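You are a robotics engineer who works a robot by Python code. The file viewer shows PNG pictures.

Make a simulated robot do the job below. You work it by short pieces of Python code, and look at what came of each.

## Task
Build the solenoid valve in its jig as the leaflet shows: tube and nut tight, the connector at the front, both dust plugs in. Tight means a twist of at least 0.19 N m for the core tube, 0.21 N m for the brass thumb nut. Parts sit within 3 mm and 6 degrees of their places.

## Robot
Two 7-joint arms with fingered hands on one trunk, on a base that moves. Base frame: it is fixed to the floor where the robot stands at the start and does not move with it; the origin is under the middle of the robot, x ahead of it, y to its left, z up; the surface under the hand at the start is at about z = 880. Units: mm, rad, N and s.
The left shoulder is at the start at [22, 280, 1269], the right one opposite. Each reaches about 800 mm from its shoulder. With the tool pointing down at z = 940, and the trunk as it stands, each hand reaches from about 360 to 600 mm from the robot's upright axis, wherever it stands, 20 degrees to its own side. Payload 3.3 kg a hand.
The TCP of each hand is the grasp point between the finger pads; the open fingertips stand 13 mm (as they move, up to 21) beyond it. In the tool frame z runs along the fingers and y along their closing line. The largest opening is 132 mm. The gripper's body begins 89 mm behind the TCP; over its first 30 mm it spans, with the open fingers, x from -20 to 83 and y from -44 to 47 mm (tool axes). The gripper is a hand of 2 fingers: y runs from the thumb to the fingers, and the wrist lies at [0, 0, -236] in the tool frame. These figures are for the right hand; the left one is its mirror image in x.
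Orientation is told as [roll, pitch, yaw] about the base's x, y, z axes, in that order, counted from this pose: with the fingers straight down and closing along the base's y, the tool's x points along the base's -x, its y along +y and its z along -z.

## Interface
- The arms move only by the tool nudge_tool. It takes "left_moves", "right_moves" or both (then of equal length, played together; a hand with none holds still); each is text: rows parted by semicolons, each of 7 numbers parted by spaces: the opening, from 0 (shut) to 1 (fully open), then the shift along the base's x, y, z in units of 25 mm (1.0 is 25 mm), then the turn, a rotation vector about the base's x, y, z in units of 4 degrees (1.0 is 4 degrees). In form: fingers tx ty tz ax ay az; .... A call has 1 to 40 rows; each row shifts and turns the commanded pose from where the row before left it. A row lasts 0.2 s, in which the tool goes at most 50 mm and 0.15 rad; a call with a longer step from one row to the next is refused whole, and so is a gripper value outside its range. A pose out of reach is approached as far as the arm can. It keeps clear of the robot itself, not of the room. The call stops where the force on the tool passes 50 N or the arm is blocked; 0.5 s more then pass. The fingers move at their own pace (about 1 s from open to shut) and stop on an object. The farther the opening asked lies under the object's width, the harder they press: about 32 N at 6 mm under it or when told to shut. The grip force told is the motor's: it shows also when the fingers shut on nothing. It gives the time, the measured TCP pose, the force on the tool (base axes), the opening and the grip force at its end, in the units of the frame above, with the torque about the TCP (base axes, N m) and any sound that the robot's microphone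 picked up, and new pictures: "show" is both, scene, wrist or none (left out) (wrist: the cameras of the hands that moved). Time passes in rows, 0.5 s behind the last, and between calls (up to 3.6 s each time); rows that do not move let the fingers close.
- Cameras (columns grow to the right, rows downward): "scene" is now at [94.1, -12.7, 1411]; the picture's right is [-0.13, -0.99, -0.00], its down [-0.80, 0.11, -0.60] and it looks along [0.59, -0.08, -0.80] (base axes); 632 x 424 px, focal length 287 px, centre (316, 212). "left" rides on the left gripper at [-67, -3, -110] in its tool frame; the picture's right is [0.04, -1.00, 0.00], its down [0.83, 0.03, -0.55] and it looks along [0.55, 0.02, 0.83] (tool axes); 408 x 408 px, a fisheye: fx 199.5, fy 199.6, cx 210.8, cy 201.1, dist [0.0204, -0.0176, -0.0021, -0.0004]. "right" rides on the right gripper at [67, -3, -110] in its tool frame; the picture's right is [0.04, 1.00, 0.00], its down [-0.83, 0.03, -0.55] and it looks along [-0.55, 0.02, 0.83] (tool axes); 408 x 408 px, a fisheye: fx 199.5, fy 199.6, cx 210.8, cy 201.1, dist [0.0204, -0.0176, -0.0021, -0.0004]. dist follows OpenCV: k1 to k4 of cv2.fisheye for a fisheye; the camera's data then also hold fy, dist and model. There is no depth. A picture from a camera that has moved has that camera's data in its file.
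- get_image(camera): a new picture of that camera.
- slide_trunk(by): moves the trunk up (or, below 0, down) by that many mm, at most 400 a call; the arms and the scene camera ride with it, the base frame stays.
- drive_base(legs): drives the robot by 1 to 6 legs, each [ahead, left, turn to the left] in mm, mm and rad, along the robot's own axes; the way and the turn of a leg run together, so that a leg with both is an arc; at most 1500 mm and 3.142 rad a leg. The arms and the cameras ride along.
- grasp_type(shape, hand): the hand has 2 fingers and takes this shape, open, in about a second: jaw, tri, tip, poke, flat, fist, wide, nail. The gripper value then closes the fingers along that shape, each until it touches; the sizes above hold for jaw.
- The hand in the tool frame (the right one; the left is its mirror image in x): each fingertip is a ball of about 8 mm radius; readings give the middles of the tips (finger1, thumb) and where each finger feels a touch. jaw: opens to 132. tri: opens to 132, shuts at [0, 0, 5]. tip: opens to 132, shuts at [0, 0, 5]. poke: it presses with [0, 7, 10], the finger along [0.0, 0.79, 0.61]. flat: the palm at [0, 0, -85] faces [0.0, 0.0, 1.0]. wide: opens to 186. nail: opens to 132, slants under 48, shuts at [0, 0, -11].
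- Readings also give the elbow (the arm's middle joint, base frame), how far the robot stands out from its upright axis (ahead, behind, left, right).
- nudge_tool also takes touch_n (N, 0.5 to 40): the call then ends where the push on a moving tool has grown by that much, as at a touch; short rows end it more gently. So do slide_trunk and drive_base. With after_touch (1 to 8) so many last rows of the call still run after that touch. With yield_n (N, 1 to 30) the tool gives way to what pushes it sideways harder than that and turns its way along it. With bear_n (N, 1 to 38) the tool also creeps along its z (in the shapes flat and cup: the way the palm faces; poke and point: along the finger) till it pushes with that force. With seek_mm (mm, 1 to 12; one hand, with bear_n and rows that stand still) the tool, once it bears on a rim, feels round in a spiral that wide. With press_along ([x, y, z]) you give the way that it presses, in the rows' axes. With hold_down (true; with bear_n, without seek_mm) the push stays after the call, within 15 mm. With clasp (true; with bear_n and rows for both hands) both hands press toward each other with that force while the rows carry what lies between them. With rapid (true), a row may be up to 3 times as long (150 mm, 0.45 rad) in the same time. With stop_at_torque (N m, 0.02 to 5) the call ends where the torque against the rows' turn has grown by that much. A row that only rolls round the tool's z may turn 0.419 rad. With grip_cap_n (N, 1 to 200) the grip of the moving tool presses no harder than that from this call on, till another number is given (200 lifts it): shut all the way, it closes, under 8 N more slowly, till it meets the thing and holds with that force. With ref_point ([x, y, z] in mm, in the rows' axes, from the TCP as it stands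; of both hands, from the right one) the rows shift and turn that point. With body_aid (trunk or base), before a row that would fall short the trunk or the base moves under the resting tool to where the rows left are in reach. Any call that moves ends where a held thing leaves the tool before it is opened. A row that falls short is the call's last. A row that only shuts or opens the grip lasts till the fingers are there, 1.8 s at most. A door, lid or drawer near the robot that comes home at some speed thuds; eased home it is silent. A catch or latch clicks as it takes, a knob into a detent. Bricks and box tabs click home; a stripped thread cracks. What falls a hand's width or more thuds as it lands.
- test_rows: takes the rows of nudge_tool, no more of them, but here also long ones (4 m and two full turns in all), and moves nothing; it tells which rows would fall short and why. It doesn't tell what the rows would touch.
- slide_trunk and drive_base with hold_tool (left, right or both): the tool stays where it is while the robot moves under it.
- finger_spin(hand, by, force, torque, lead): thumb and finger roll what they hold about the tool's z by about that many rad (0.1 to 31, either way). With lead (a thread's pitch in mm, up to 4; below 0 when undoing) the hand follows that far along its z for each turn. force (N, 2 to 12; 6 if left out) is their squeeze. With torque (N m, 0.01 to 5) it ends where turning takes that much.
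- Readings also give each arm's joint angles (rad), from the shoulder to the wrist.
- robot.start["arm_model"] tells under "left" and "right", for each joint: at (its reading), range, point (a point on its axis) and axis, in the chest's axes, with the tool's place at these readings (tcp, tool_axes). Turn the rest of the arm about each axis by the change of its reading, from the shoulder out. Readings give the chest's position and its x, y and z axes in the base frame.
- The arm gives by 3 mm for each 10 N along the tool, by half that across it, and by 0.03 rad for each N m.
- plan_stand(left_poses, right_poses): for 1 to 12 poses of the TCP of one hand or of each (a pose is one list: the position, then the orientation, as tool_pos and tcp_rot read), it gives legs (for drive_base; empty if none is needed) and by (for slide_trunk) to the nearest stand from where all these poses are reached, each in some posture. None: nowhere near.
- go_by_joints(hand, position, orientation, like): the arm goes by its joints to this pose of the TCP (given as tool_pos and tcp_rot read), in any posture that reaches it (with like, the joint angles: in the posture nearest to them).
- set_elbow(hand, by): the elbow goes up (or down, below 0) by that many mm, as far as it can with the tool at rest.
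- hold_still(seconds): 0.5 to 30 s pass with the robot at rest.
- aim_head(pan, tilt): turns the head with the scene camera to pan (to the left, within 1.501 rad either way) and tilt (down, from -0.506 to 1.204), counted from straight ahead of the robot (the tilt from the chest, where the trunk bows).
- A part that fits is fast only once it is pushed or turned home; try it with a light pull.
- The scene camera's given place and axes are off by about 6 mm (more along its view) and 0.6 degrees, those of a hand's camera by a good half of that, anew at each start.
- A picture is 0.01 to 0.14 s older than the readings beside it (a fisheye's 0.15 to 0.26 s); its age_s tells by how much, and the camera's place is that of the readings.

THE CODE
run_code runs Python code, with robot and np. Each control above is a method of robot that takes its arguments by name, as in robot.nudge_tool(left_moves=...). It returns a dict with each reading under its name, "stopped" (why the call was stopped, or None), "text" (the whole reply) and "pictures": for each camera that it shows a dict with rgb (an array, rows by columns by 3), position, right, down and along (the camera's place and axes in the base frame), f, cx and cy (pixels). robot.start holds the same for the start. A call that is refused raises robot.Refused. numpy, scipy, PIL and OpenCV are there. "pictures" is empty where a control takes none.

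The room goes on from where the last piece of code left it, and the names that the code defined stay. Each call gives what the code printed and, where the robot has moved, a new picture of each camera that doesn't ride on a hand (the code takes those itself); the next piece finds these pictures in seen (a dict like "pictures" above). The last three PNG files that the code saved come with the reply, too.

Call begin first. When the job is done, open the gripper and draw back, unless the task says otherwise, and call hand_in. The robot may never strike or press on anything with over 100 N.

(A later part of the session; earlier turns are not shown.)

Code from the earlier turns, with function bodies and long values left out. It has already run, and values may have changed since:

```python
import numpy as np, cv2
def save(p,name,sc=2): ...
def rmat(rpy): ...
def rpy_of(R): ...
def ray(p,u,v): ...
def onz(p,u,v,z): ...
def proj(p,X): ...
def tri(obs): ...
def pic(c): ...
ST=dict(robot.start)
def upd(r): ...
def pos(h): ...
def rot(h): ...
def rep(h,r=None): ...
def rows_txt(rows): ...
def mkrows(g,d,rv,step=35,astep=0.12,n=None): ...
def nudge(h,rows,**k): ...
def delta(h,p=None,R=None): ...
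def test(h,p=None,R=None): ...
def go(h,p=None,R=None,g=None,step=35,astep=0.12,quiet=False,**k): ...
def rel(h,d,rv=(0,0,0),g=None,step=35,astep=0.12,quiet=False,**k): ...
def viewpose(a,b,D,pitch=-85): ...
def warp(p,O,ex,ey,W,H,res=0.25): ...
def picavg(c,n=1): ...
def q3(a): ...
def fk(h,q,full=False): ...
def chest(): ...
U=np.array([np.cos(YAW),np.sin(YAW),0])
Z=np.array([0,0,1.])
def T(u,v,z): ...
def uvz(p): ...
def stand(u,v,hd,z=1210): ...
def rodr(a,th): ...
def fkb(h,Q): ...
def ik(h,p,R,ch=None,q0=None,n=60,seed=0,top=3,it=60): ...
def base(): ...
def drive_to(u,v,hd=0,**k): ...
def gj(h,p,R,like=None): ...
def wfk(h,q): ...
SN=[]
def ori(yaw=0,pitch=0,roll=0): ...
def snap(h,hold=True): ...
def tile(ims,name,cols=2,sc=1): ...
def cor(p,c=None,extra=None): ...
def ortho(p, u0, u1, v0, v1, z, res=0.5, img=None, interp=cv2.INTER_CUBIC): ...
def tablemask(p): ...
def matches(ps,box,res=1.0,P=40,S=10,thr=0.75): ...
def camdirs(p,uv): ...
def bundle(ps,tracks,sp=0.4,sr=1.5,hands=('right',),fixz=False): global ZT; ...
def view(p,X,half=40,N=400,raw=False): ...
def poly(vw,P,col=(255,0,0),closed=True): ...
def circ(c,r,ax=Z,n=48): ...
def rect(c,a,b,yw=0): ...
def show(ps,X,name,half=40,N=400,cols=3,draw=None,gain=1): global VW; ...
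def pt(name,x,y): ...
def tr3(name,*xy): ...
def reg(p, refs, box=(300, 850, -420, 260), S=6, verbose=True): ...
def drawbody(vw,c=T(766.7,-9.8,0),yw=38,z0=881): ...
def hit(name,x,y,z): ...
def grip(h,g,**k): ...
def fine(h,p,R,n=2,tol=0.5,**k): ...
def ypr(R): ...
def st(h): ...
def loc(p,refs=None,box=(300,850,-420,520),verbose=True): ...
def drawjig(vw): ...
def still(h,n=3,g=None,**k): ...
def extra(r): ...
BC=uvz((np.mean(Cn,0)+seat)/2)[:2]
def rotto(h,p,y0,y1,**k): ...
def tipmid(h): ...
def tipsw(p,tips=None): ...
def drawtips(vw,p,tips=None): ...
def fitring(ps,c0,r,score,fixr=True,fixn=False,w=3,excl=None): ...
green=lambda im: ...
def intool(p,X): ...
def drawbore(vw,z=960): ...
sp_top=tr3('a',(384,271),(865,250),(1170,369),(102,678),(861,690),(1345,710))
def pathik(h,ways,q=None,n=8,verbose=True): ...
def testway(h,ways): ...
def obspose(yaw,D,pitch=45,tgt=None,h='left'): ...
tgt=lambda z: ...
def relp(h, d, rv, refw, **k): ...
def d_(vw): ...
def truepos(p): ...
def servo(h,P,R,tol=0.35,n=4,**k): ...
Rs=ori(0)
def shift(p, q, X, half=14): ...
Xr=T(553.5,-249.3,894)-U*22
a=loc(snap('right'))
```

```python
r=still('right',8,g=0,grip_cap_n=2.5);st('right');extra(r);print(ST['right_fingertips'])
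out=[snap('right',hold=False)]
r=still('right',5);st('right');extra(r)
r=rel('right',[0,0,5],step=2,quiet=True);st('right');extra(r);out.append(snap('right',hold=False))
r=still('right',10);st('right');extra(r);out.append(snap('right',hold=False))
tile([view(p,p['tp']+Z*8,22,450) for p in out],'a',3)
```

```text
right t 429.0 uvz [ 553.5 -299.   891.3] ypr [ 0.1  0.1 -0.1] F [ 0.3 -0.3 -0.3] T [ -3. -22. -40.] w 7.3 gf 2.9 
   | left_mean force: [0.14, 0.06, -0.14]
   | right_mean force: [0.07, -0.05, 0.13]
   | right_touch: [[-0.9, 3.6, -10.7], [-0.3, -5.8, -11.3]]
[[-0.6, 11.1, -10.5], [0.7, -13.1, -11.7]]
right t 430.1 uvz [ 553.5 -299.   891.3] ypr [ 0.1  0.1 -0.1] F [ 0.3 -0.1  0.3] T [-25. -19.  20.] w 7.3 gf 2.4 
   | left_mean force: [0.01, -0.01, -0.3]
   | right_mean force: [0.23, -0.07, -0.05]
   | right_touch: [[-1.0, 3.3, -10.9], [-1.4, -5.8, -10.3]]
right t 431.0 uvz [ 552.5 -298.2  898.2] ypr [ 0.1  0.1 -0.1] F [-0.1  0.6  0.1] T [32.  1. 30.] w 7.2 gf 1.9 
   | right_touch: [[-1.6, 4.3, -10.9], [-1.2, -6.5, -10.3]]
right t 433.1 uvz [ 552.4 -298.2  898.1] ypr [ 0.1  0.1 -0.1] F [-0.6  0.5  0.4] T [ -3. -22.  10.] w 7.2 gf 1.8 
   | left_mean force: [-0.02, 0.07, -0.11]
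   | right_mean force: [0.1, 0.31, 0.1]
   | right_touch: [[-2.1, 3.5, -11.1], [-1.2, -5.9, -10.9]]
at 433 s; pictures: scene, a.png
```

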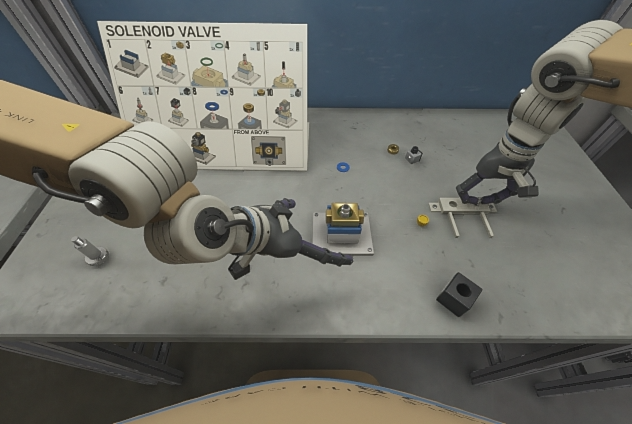

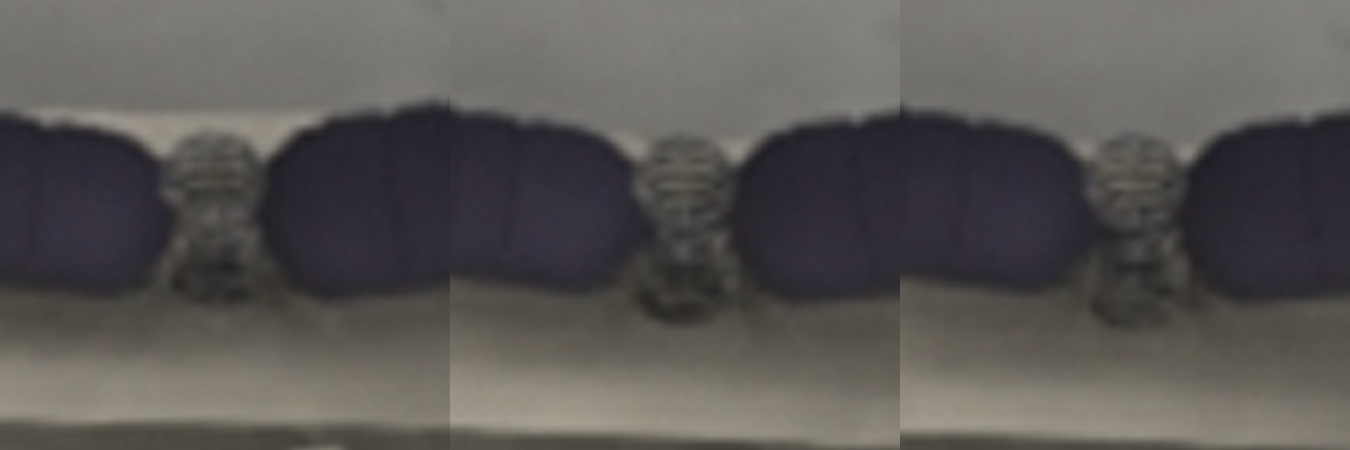

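```python
def touch(h,n=6):
    L=[]
    for i in range(n):
        r=still(h,1);t=r.get(h+'_touch')
        if isinstance(t,list) and all(isinstance(x,list) for x in t): L.append(t)
    if not L: print('no touch',r.get(h+'_touch'),r['stopped']);return None
    m=np.mean(L,0);print('t',ST['time'],'touch',m.round(2).tolist(),'n',len(L),'w',ST[h+'_gripper_width'],'tips',ST[h+'_fingertips']);return m
for i in range(3): touch('right',8);upd(robot.hold_still(seconds=2))
out.append(snap('right',hold=False));print(shift(out[2],out[3],out[2]['tp']+Z*12,5))
tile([view(p,p['tp']+Z*8,22,450) for p in out[1:]],'a',3)
```

```text
t 435.5 touch [[-1.12, 4.16, -10.8], [-1.06, -5.9, -11.15]] n 8 w 7.2 tips [[-0.6, 11.1, -10.5], [0.7, -13.1, -11.7]]
t 439.9 touch [[-1.02, 3.79, -10.81], [-1.11, -6.12, -10.99]] n 8 w 7.2 tips [[-0.6, 11.1, -10.5], [0.7, -13.1, -11.7]]
t 444.3 touch [[-1.15, 3.86, -10.86], [-1.24, -5.94, -10.91]] n 8 w 7.2 tips [[-0.6, 11.1, -10.5], [0.7, -13.1, -11.7]]
(array([0., 0.]), 0.98)
at 446 s; pictures: scene, a.png
```

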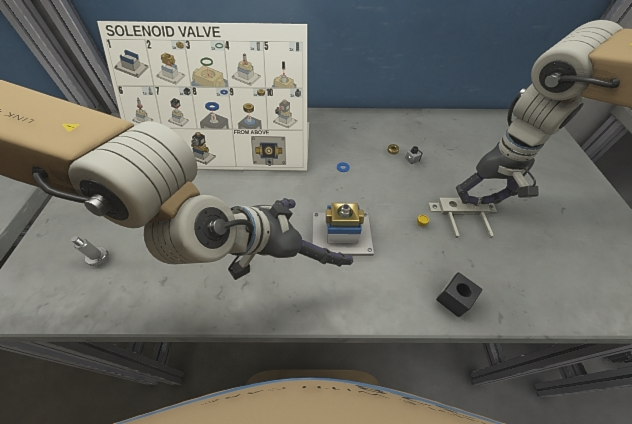

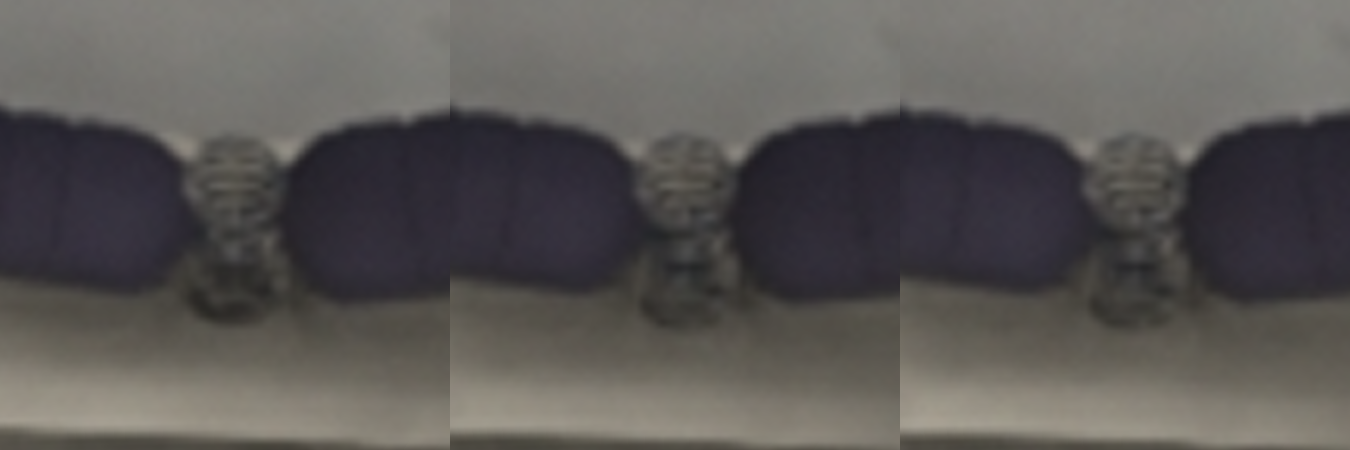

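```python
p_,R_=obspose(108,78,tgt=T(*BC,975));go('left',p_,R_,quiet=True);st('left')
rel('right',[0,0,20],step=3,quiet=True)
go('right',T(553,-299,1005),Rs,step=12,quiet=True)
r=go('right',T(482.5,-3.6,1005),Rs,step=18,quiet=True);touch('right',4)
r=go('right',T(482.5,-3.6,988),Rs,step=5,quiet=True);st('right')
a=loc(snap('right'));b=loc(snap('left',hold=False))
show([a,b],T(*BC,982),'a',26,650,draw=drawbore,gain=1.4);
```

```text
left t 447.7 uvz [460.5  70.9 974.3] ypr [108.4  45.1   0.2] F [-0.5  0.1 -0.2] T [  0.   0. -10.] w 132.2 gf 0.0 
t 457.1 touch [[-1.85, 3.92, -11.0], [-0.9, -5.8, -10.82]] n 4 w 7.0 tips [[-0.6, 11.1, -10.5], [0.7, -13.1, -11.7]]
right t 458.3 uvz [482.9  -3.1 987.9] ypr [0.  0.2 0.1] F [-0.2  0.5 -0.2] T [13. -6. 10.] w 7.0 gf 2.7 
loc 125 49 read [483.1  -3.1 988.1] true-read [ 0.4  1.  -0.2] ex [ 1.   0.2  0.4 -0.5 -0.4 -1.6]
loc 126 20 read [459.9  71.5 974.1] true-read [-1.   0.7 -1.3] ex [-0.6 -1.2 -0.7  1.8 -1.4 -0.4]
at 459 s; pictures: scene, a.png
```

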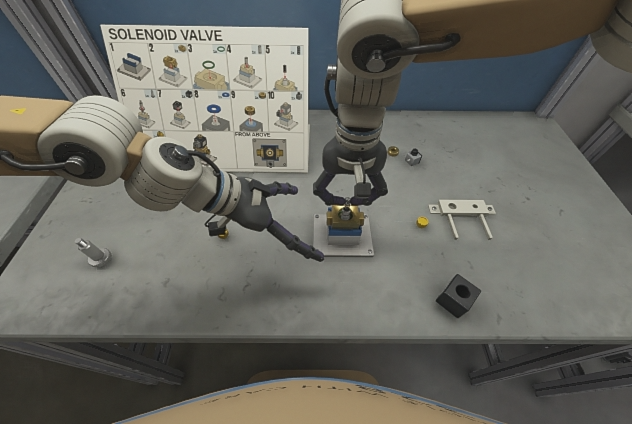

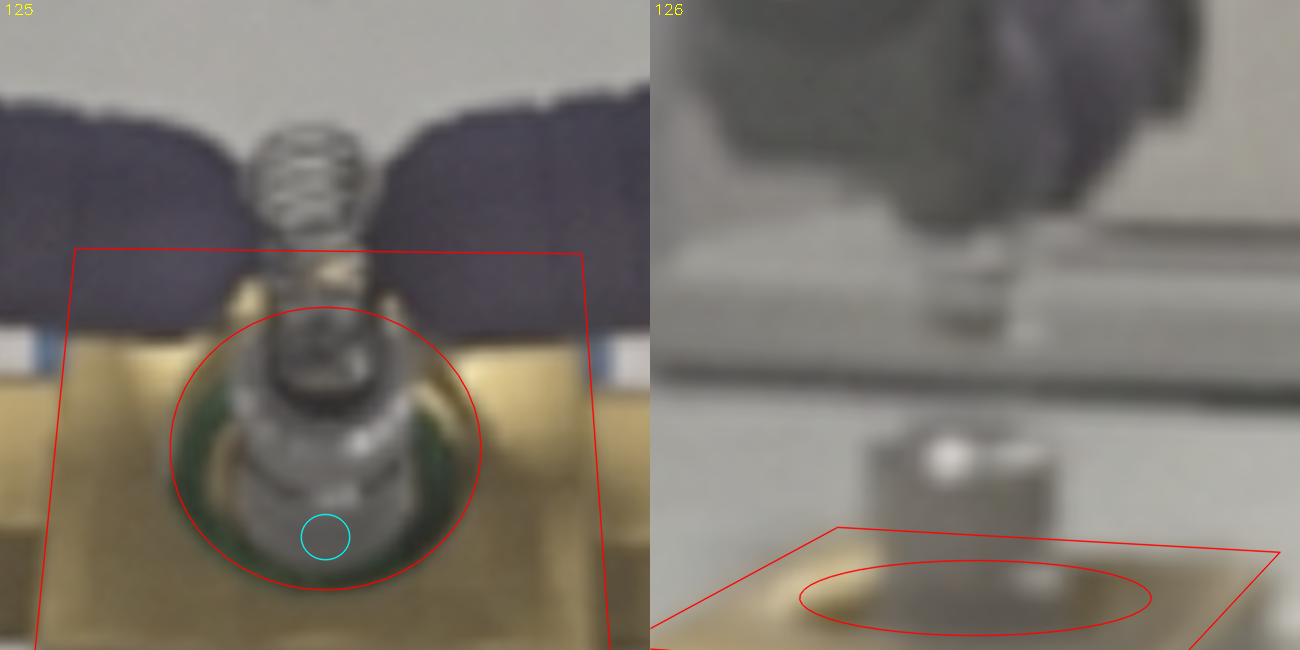

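```python
rel('right',T(1.1,0,-6),step=2,quiet=True);st('right')
a=snap('right');b=snap('left',hold=False)
show([a,b],T(*BC,978),'a',18,650,gain=1.2);
```

```text
right t 459.8 uvz [483.7  -3.2 982.2] ypr [0.  0.1 0.1] F [-0.  -0.8 -0.2] T [22. -3.  0.] w 7.0 gf 2.4
at 460 s; pictures: scene, a.png
```

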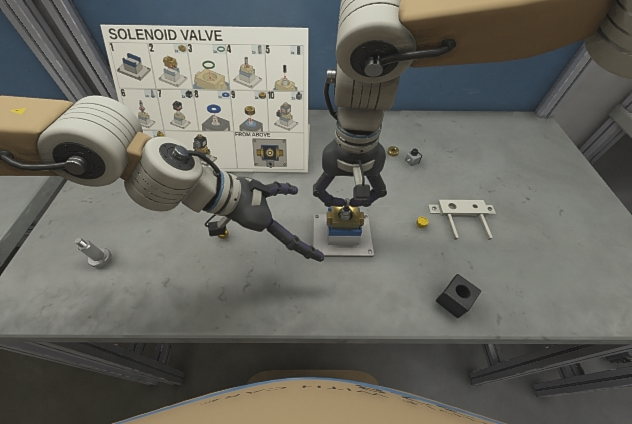

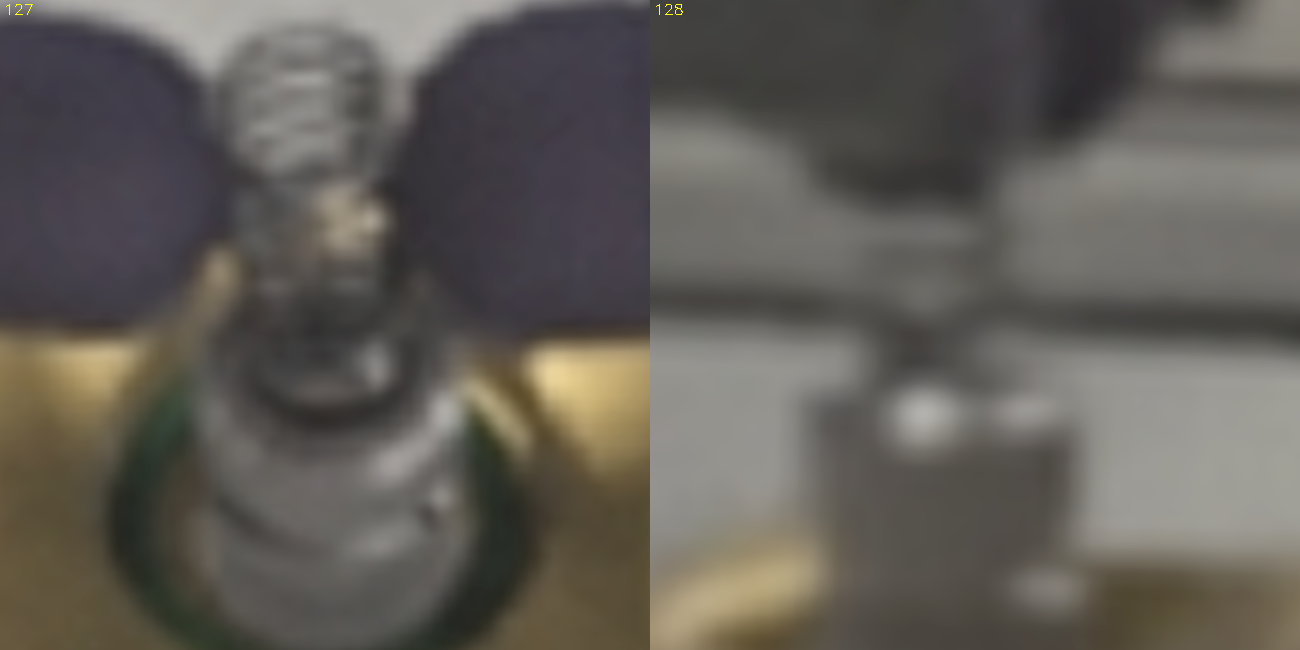

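```python
rel('right',T(0,0,-5),step=1,touch_n=1.2,quiet=True);st('right')
a=snap('right');b=snap('left',hold=False);touch('right',4)
show([a,b],T(*BC,978),'a',20,650,gain=1.2);
```

```text
right t 461.6 uvz [485.5  -4.1 978.7] ypr [0.  0.1 0.1] F [ 0.  -0.1 -0.1] T [-37. -45. -10.] w 6.9 gf 2.3 stopped in row 4 (right hand): the force on the tool changed by as much as was asked; the commanded pose now lies on the row's line, as far along as the tool got
t 463.2 touch [[-2.07, 3.95, -11.15], [-2.08, -5.8, -11.9]] n 4 w 6.9 tips [[-0.1, 10.3, -11.4], [0.7, -13.1, -11.7]]
at 463 s; pictures: scene, a.png
```

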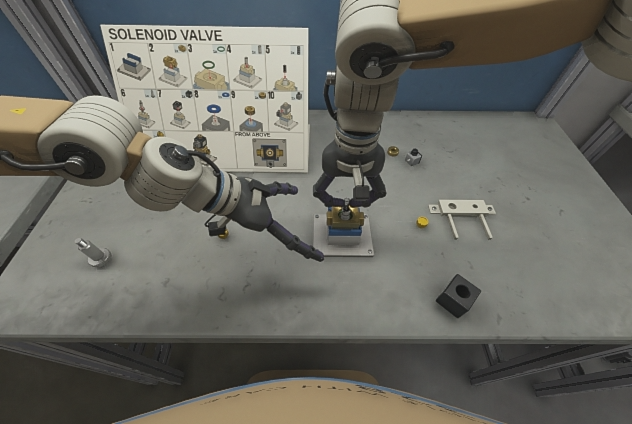

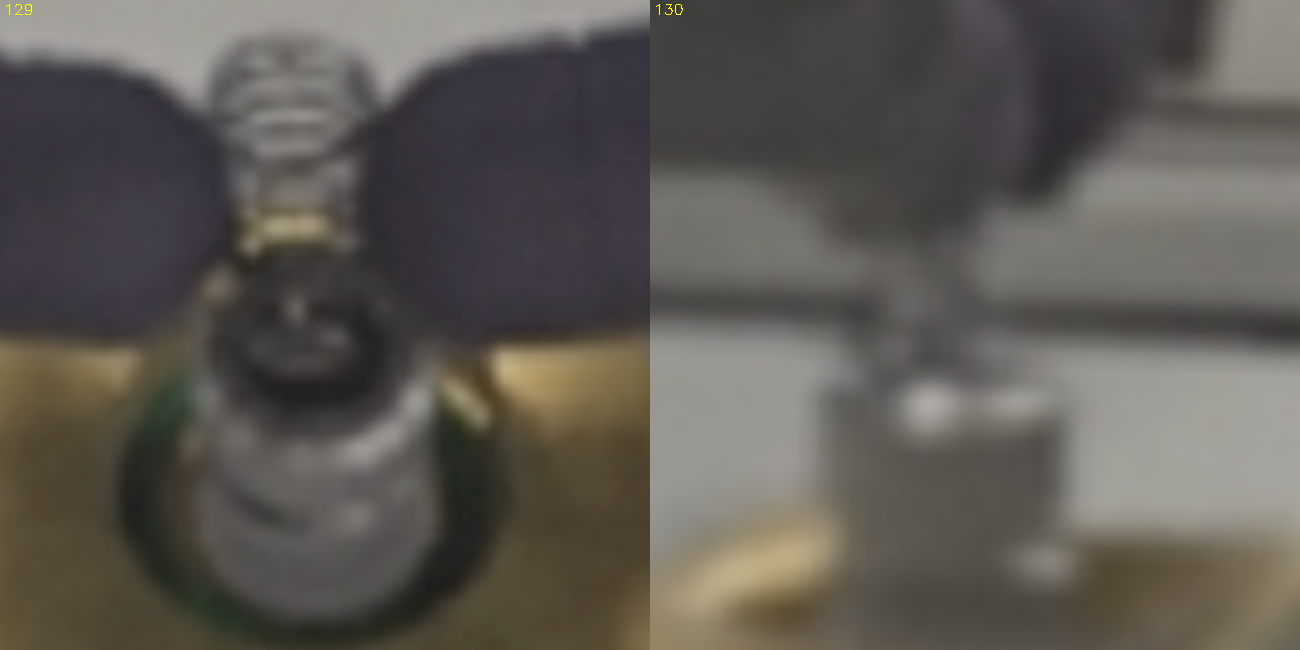

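```python
rel('right',T(-1.7,-1.0,1.0),step=1,quiet=True);st('right')
a=snap('right');b=snap('left',hold=False);touch('right',3)
show([a,b],T(*BC,978),'a',20,650,gain=1.2);
```

```text
right t 464.1 uvz [483.3  -4.3 982.4] ypr [0.  0.1 0.1] F [-0.1 -0.4  0.9] T [-12. -57. -10.] w 6.9 gf 2.7 
t 465.5 touch [[-2.33, 3.87, -10.47], [-2.33, -6.13, -11.77]] n 3 w 6.9 tips [[-0.1, 10.3, -11.4], [0.7, -13.1, -11.7]]
at 466 s; pictures: scene, a.png
```

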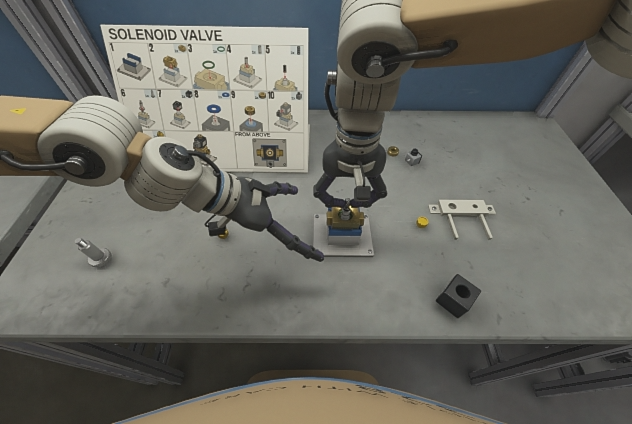

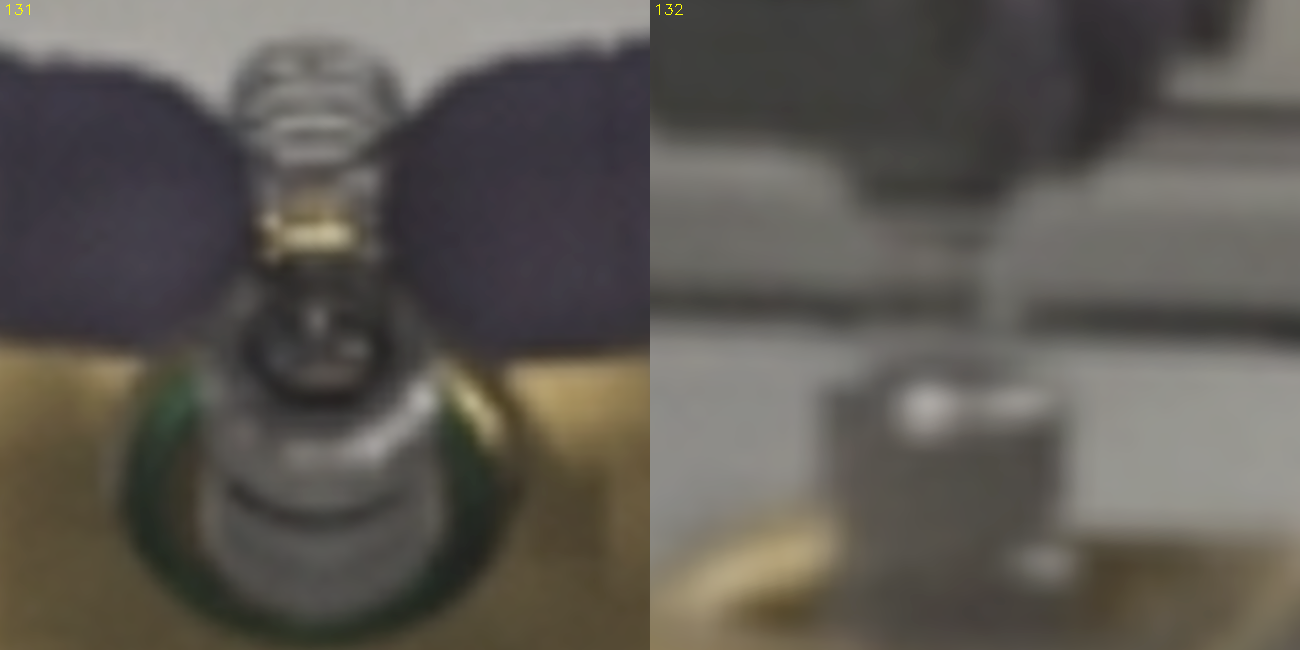

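```python
rel('right',T(-0.5,0,-1.2),step=0.7,quiet=True);st('right')
a=snap('right');b=snap('left',hold=False)
show([a,b],T(*BC,978),'a',20,650,gain=1.2);
```

```text
right t 466.1 uvz [482.   -3.8 980.3] ypr [0.  0.2 0.1] F [-0.5 -0.3  0.5] T [ -3.   9. -20.] w 6.9 gf 2.8
at 467 s; pictures: scene, a.png
```

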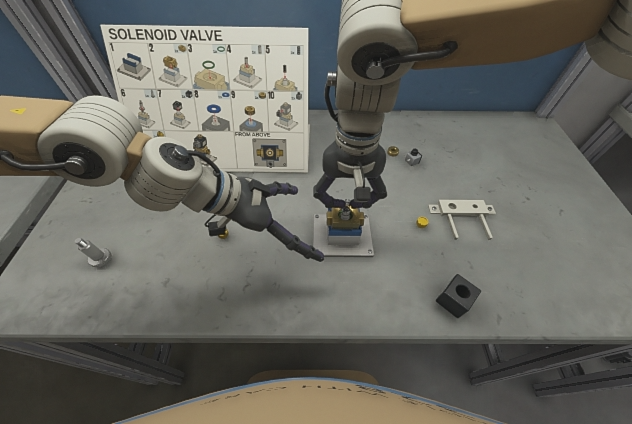

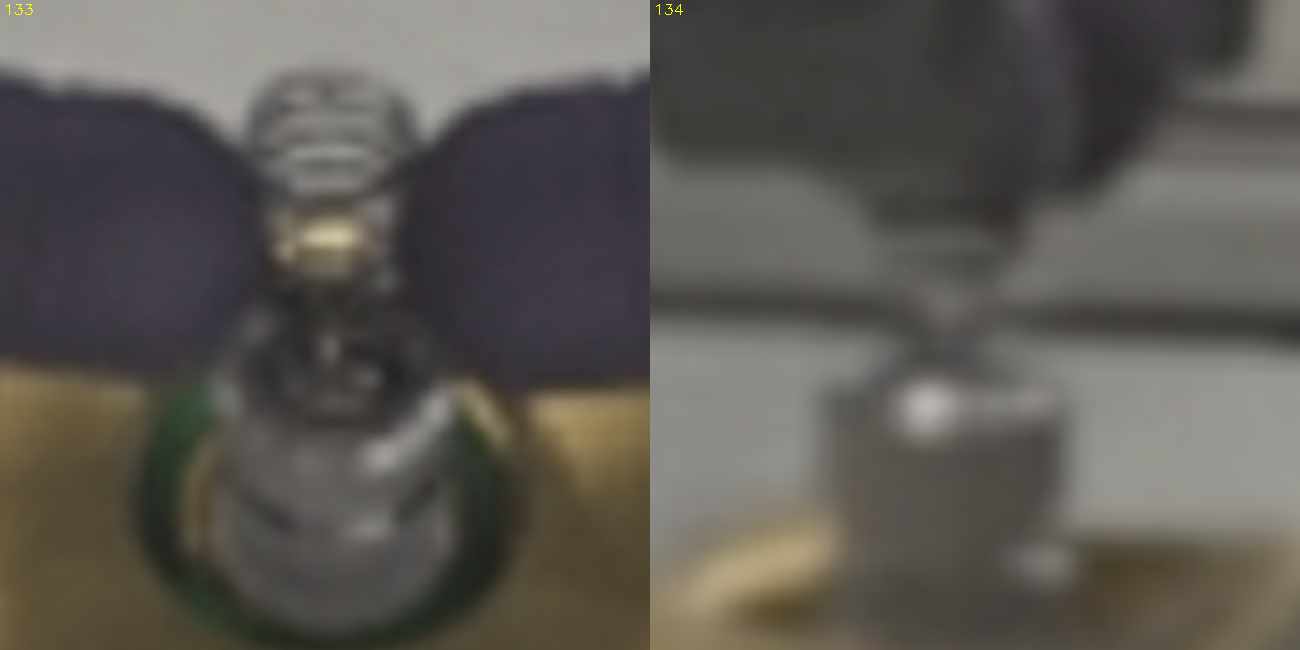

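```python
rel('right',T(0.1,0,-2.0),step=0.7,quiet=True);st('right')
a=snap('right');b=snap('left',hold=False);touch('right',3)
show([a,b],T(*BC,978),'a',20,650,gain=1.2);
```

```text
right t 467.4 uvz [481.8  -5.4 978.3] ypr [0.  0.2 0.1] F [-0.2 -0.2  0.7] T [-44.   6.  40.] w 6.8 gf 2.6 
t 468.8 touch [[-1.87, 3.7, -11.03], [-2.27, -6.2, -11.77]] n 3 w 6.8 tips [[-0.1, 10.3, -11.4], [-0.6, -11.3, -12.4]]
at 469 s; pictures: scene, a.png
```

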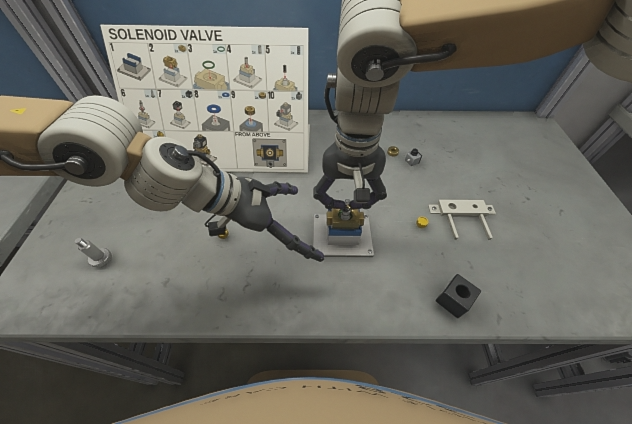

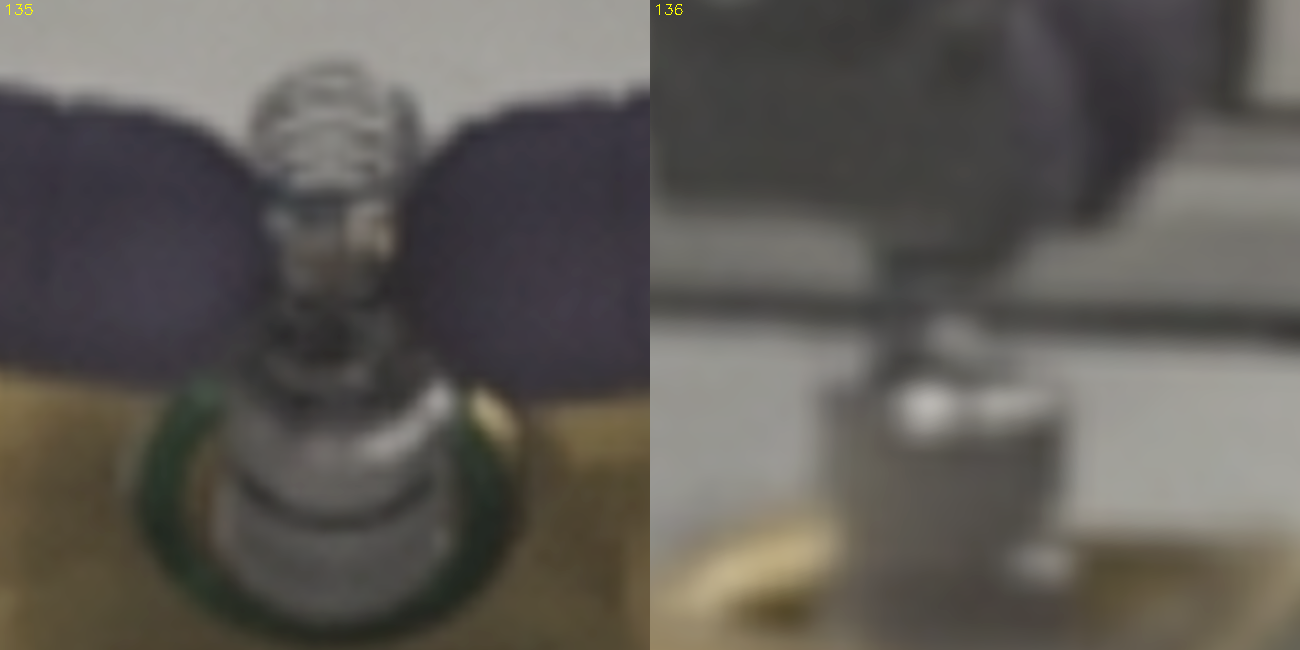

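```python
upd(robot.hold_still(seconds=3));print(ST['right_mean force'])
p_,R_=obspose(135,66,pitch=42,tgt=T(*BC,965));print(ik('left',p_,R_,q0=ST['left_joint angles']))
go('left',p_,R_,step=10,quiet=True);st('left');st('right')
a=snap('right');b=snap('left',hold=False)
show([a,b],T(*BC,980),'a',20,650,gain=1.2);
```

```text
[0.02, -0.11, 0.61]
[(0.0, 0.36, [1.64, 0.16, -1.88, 2.15, -0.93, -0.78, 1.02], [493.0, 205.0, 1264.0])]
left t 473.1 uvz [438.1  41.7 964.2] ypr [135.   41.9   0.2] F [-0.1 -1.   0.1] T [-22.   3. -10.] w 132.2 gf 0.1 
right t 473.1 uvz [482.3  -4.6 977.1] ypr [0.  0.1 0.1] F [ 0.  -0.4  0.7] T [25. 19. 20.] w 6.8 gf 1.9
at 474 s; pictures: scene, a.png
```

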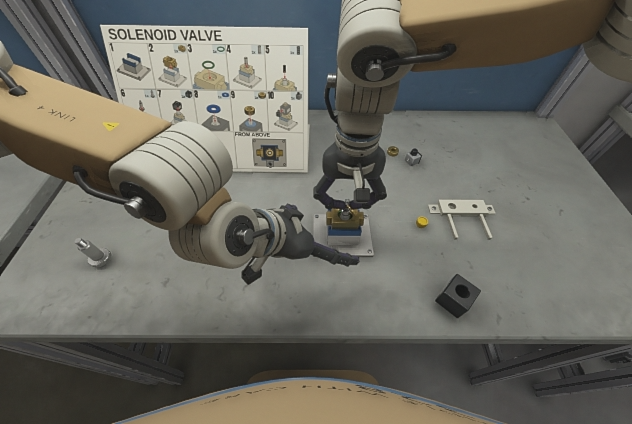

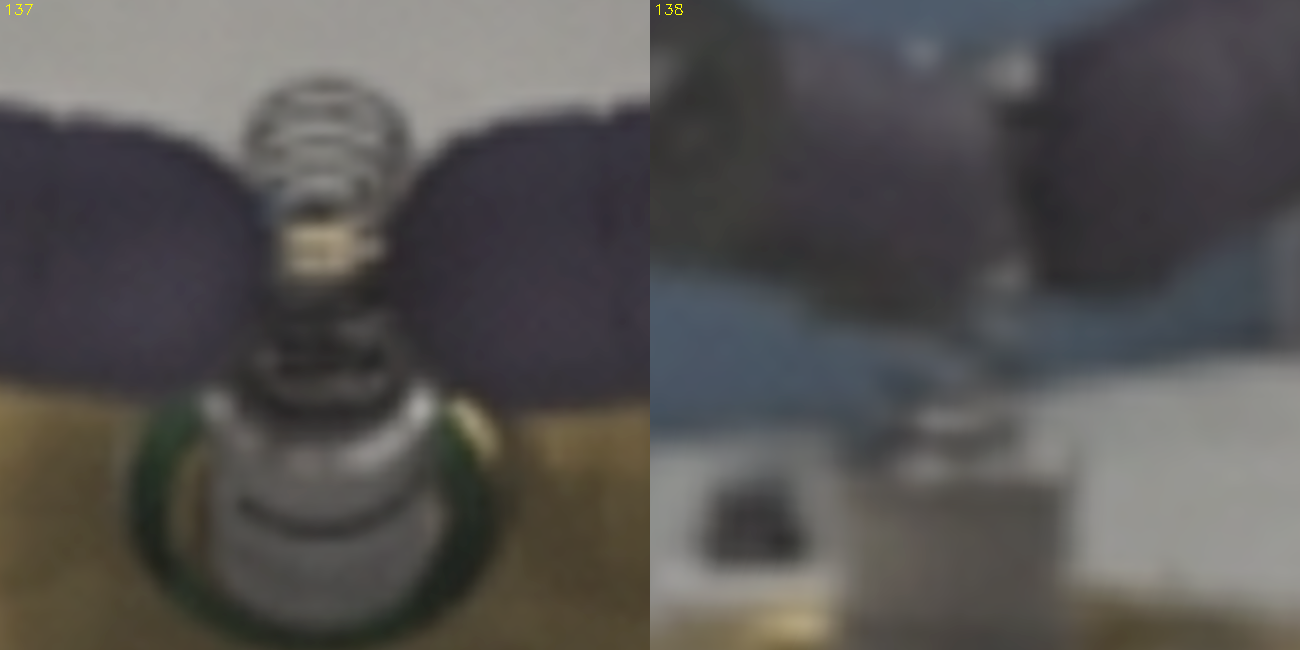

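```python
def mf(h,s=2): upd(robot.hold_still(seconds=s));f=uvz(ST[h+'_mean force']);print('mean F',f.round(2).tolist());return f
mf('right')
rel('right',T(-0.8,0,0),step=0.4,quiet=True);st('right');mf('right')
a=snap('right');b=snap('left',hold=False);touch('right',3)
show([a,b],T(*BC,980),'a',20,650,gain=1.2);
```

```text
mean F [-0.18, -0.01, 0.7]
right t 476.1 uvz [481.8  -4.4 977. ] ypr [0.  0.1 0.1] F [0.2 0.3 0.6] T [-19.  -7.   0.] w 6.8 gf 2.6 
mean F [0.07, 0.31, 0.77]
t 479.5 touch [[-1.97, 3.9, -10.77], [-1.63, -5.2, -12.0]] n 3 w 6.8 tips [[-0.1, 10.3, -11.4], [-0.6, -11.3, -12.4]]
at 480 s; pictures: scene, a.png
```

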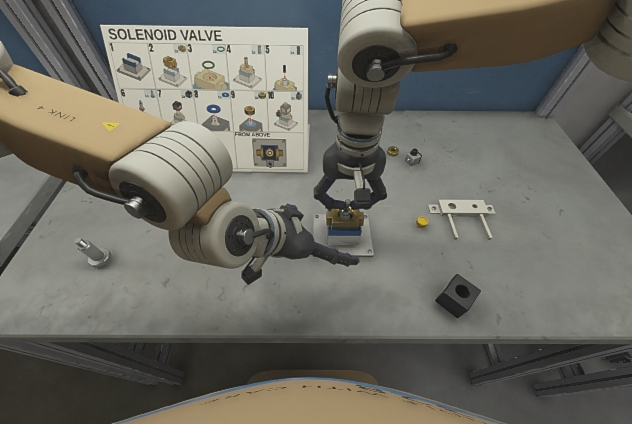

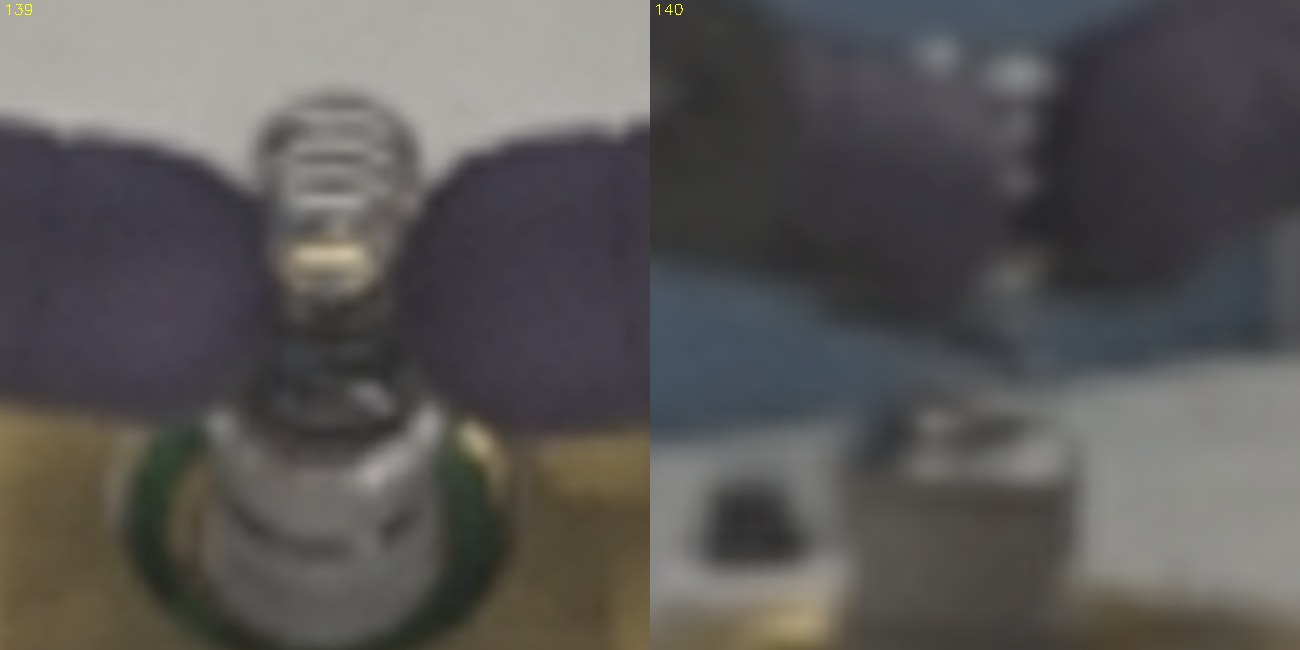

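```python
rel('right',T(0,0,1.2),step=0.6,quiet=True);st('right');mf('right',4)
c=snap('right');d=snap('left',hold=False)
show([a,b,c,d],T(*BC,980),'a',18,600,cols=2,gain=1.5);
```

```text
right t 480.1 uvz [481.   -5.1 979.2] ypr [0.  0.1 0.1] F [-0.5 -0.9 -0.4] T [  1. -32. -30.] w 6.8 gf 2.2 
mean F [-0.03, -0.06, -0.06]
at 485 s; pictures: scene, a.png
```

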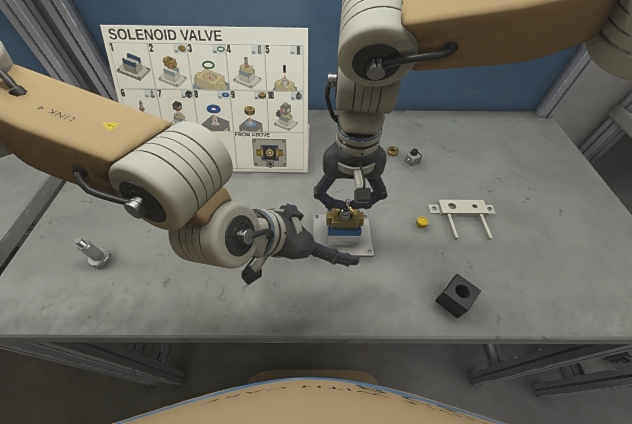

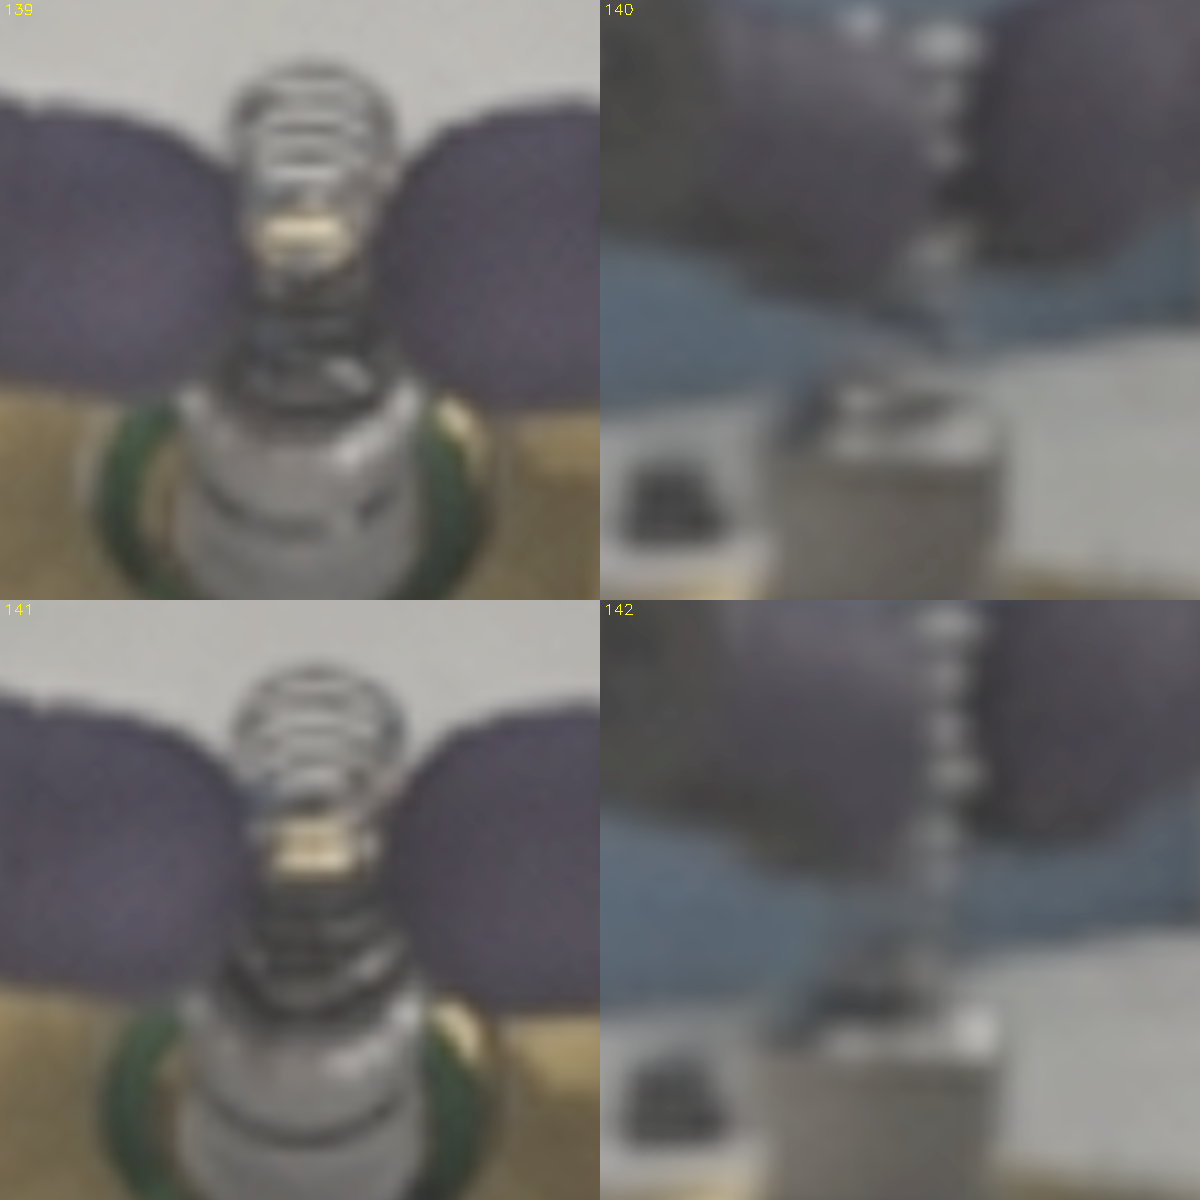

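```python
def trunk(by,h='right',**k):
    r=upd(robot.slide_trunk(by=by,**k));st(h);print('   chest',ST['chest position'],ST[h+'_joint angles']);return r
print(ST['chest position'],ST['right_joint angles'])
trunk(2.0)
a=snap('right');b=snap('left',hold=False)
rel('right',T(0,0.6,0),step=0.3,quiet=True);st('right')
c=snap('right');d=snap('left',hold=False)
show([a,b,c,d],T(*BC,980),'a',18,600,cols=2,gain=1.5);
```

```text
[100.5, 23.7, 1255.8] [1.913, -0.061, -1.981, 1.408, -1.194, 0.393, 1.471]
right t 485.4 uvz [481.1  -5.  981.2] ypr [0.  0.1 0.1] F [ 1.2 -0.1  0.3] T [ 32. -31.   0.] w 6.8 gf 2.1 
   chest [101.3, 25.2, 1256.9] [1.766, -0.033, -1.735, 1.321, -1.449, 0.218, 1.347]
right t 486.7 uvz [481.1  -4.8 980.9] ypr [ 0.   0.1 -0. ] F [-0.6  0.2  0. ] T [-16.  16.  40.] w 6.8 gf 3.1
at 487 s; pictures: scene, a.png
```

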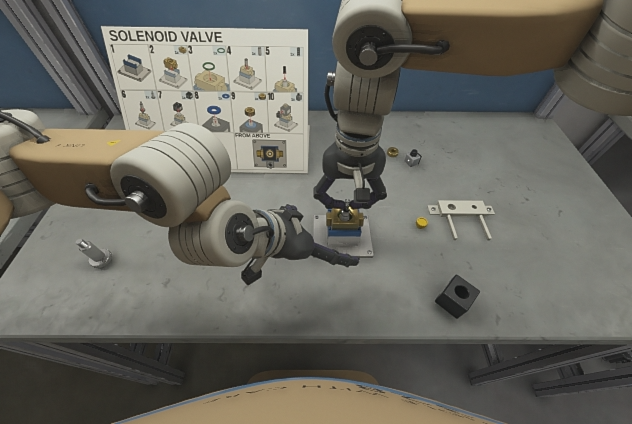

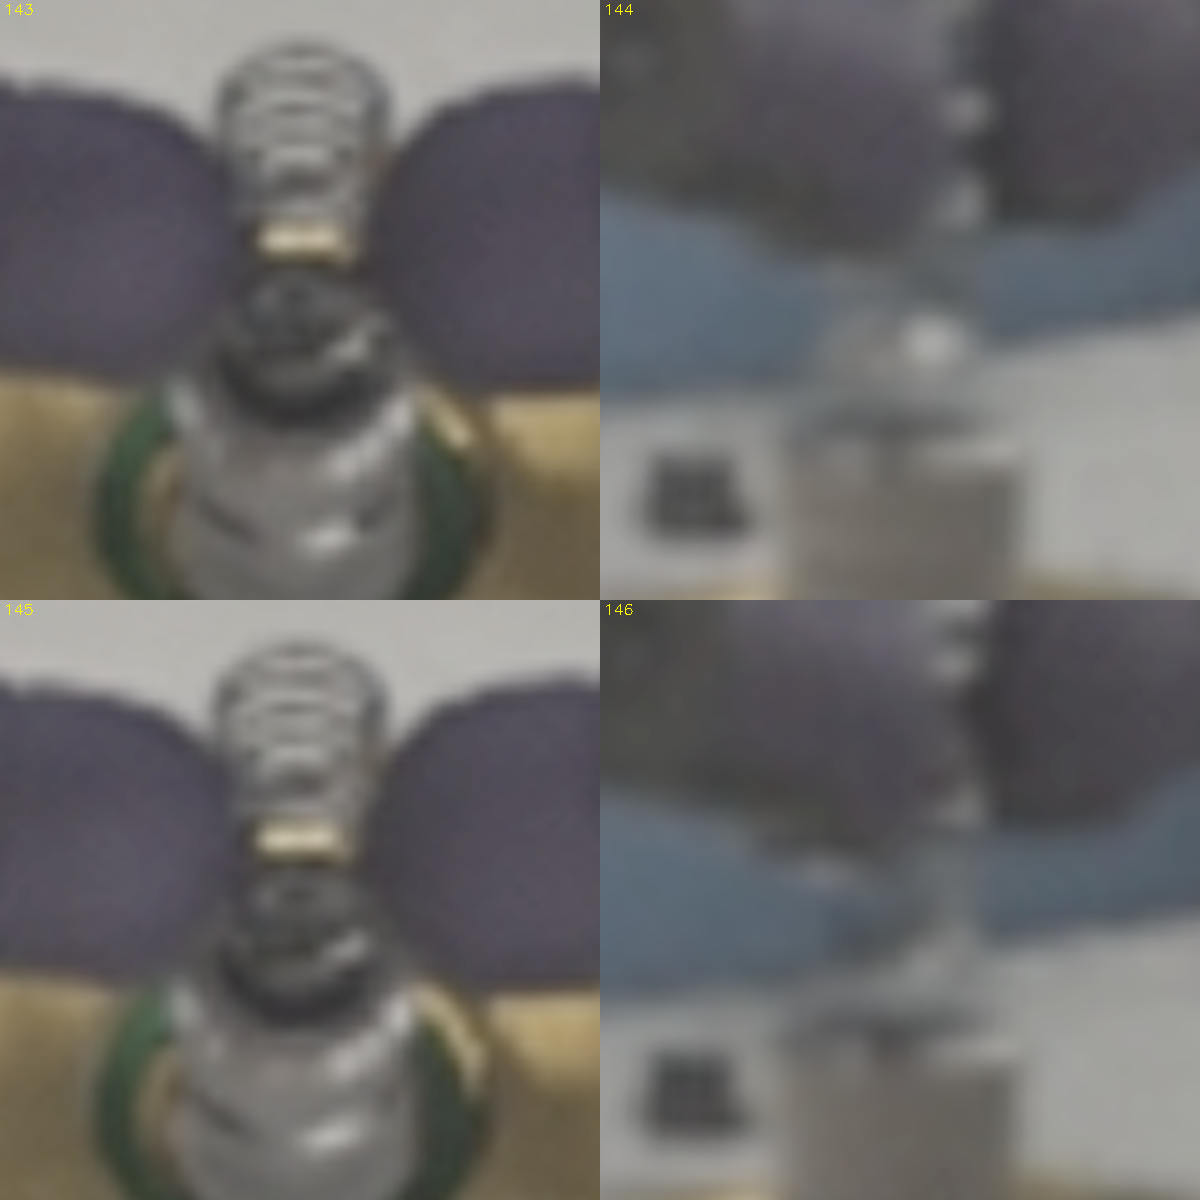

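```python
trunk(-2.0)
a=snap('right');b=snap('left',hold=False)
trunk(-2.3);mf('right',2)
c=snap('right');d=snap('left',hold=False)
show([a,b,c,d],T(*BC,980),'a',18,600,cols=2,gain=1.5);
```

```text
right t 487.9 uvz [482.2  -5.6 978.7] ypr [0.  0.1 0.1] F [ 0.4  0.4 -0.9] T [ 17. -47. -20.] w 6.8 gf 2.6 
   chest [100.2, 24.2, 1255.5] [1.77, -0.037, -1.744, 1.318, -1.44, 0.223, 1.347]
right t 489.0 uvz [481.5  -3.6 976.6] ypr [0.  0.1 0.1] F [-0.7 -0.8  0.3] T [-16.  16.  10.] w 6.8 gf 3.0 
   chest [100.7, 24.2, 1253.7] [1.77, -0.038, -1.744, 1.319, -1.44, 0.223, 1.351]
mean F [-0.12, 0.18, 0.9]
at 492 s; pictures: scene, a.png
```

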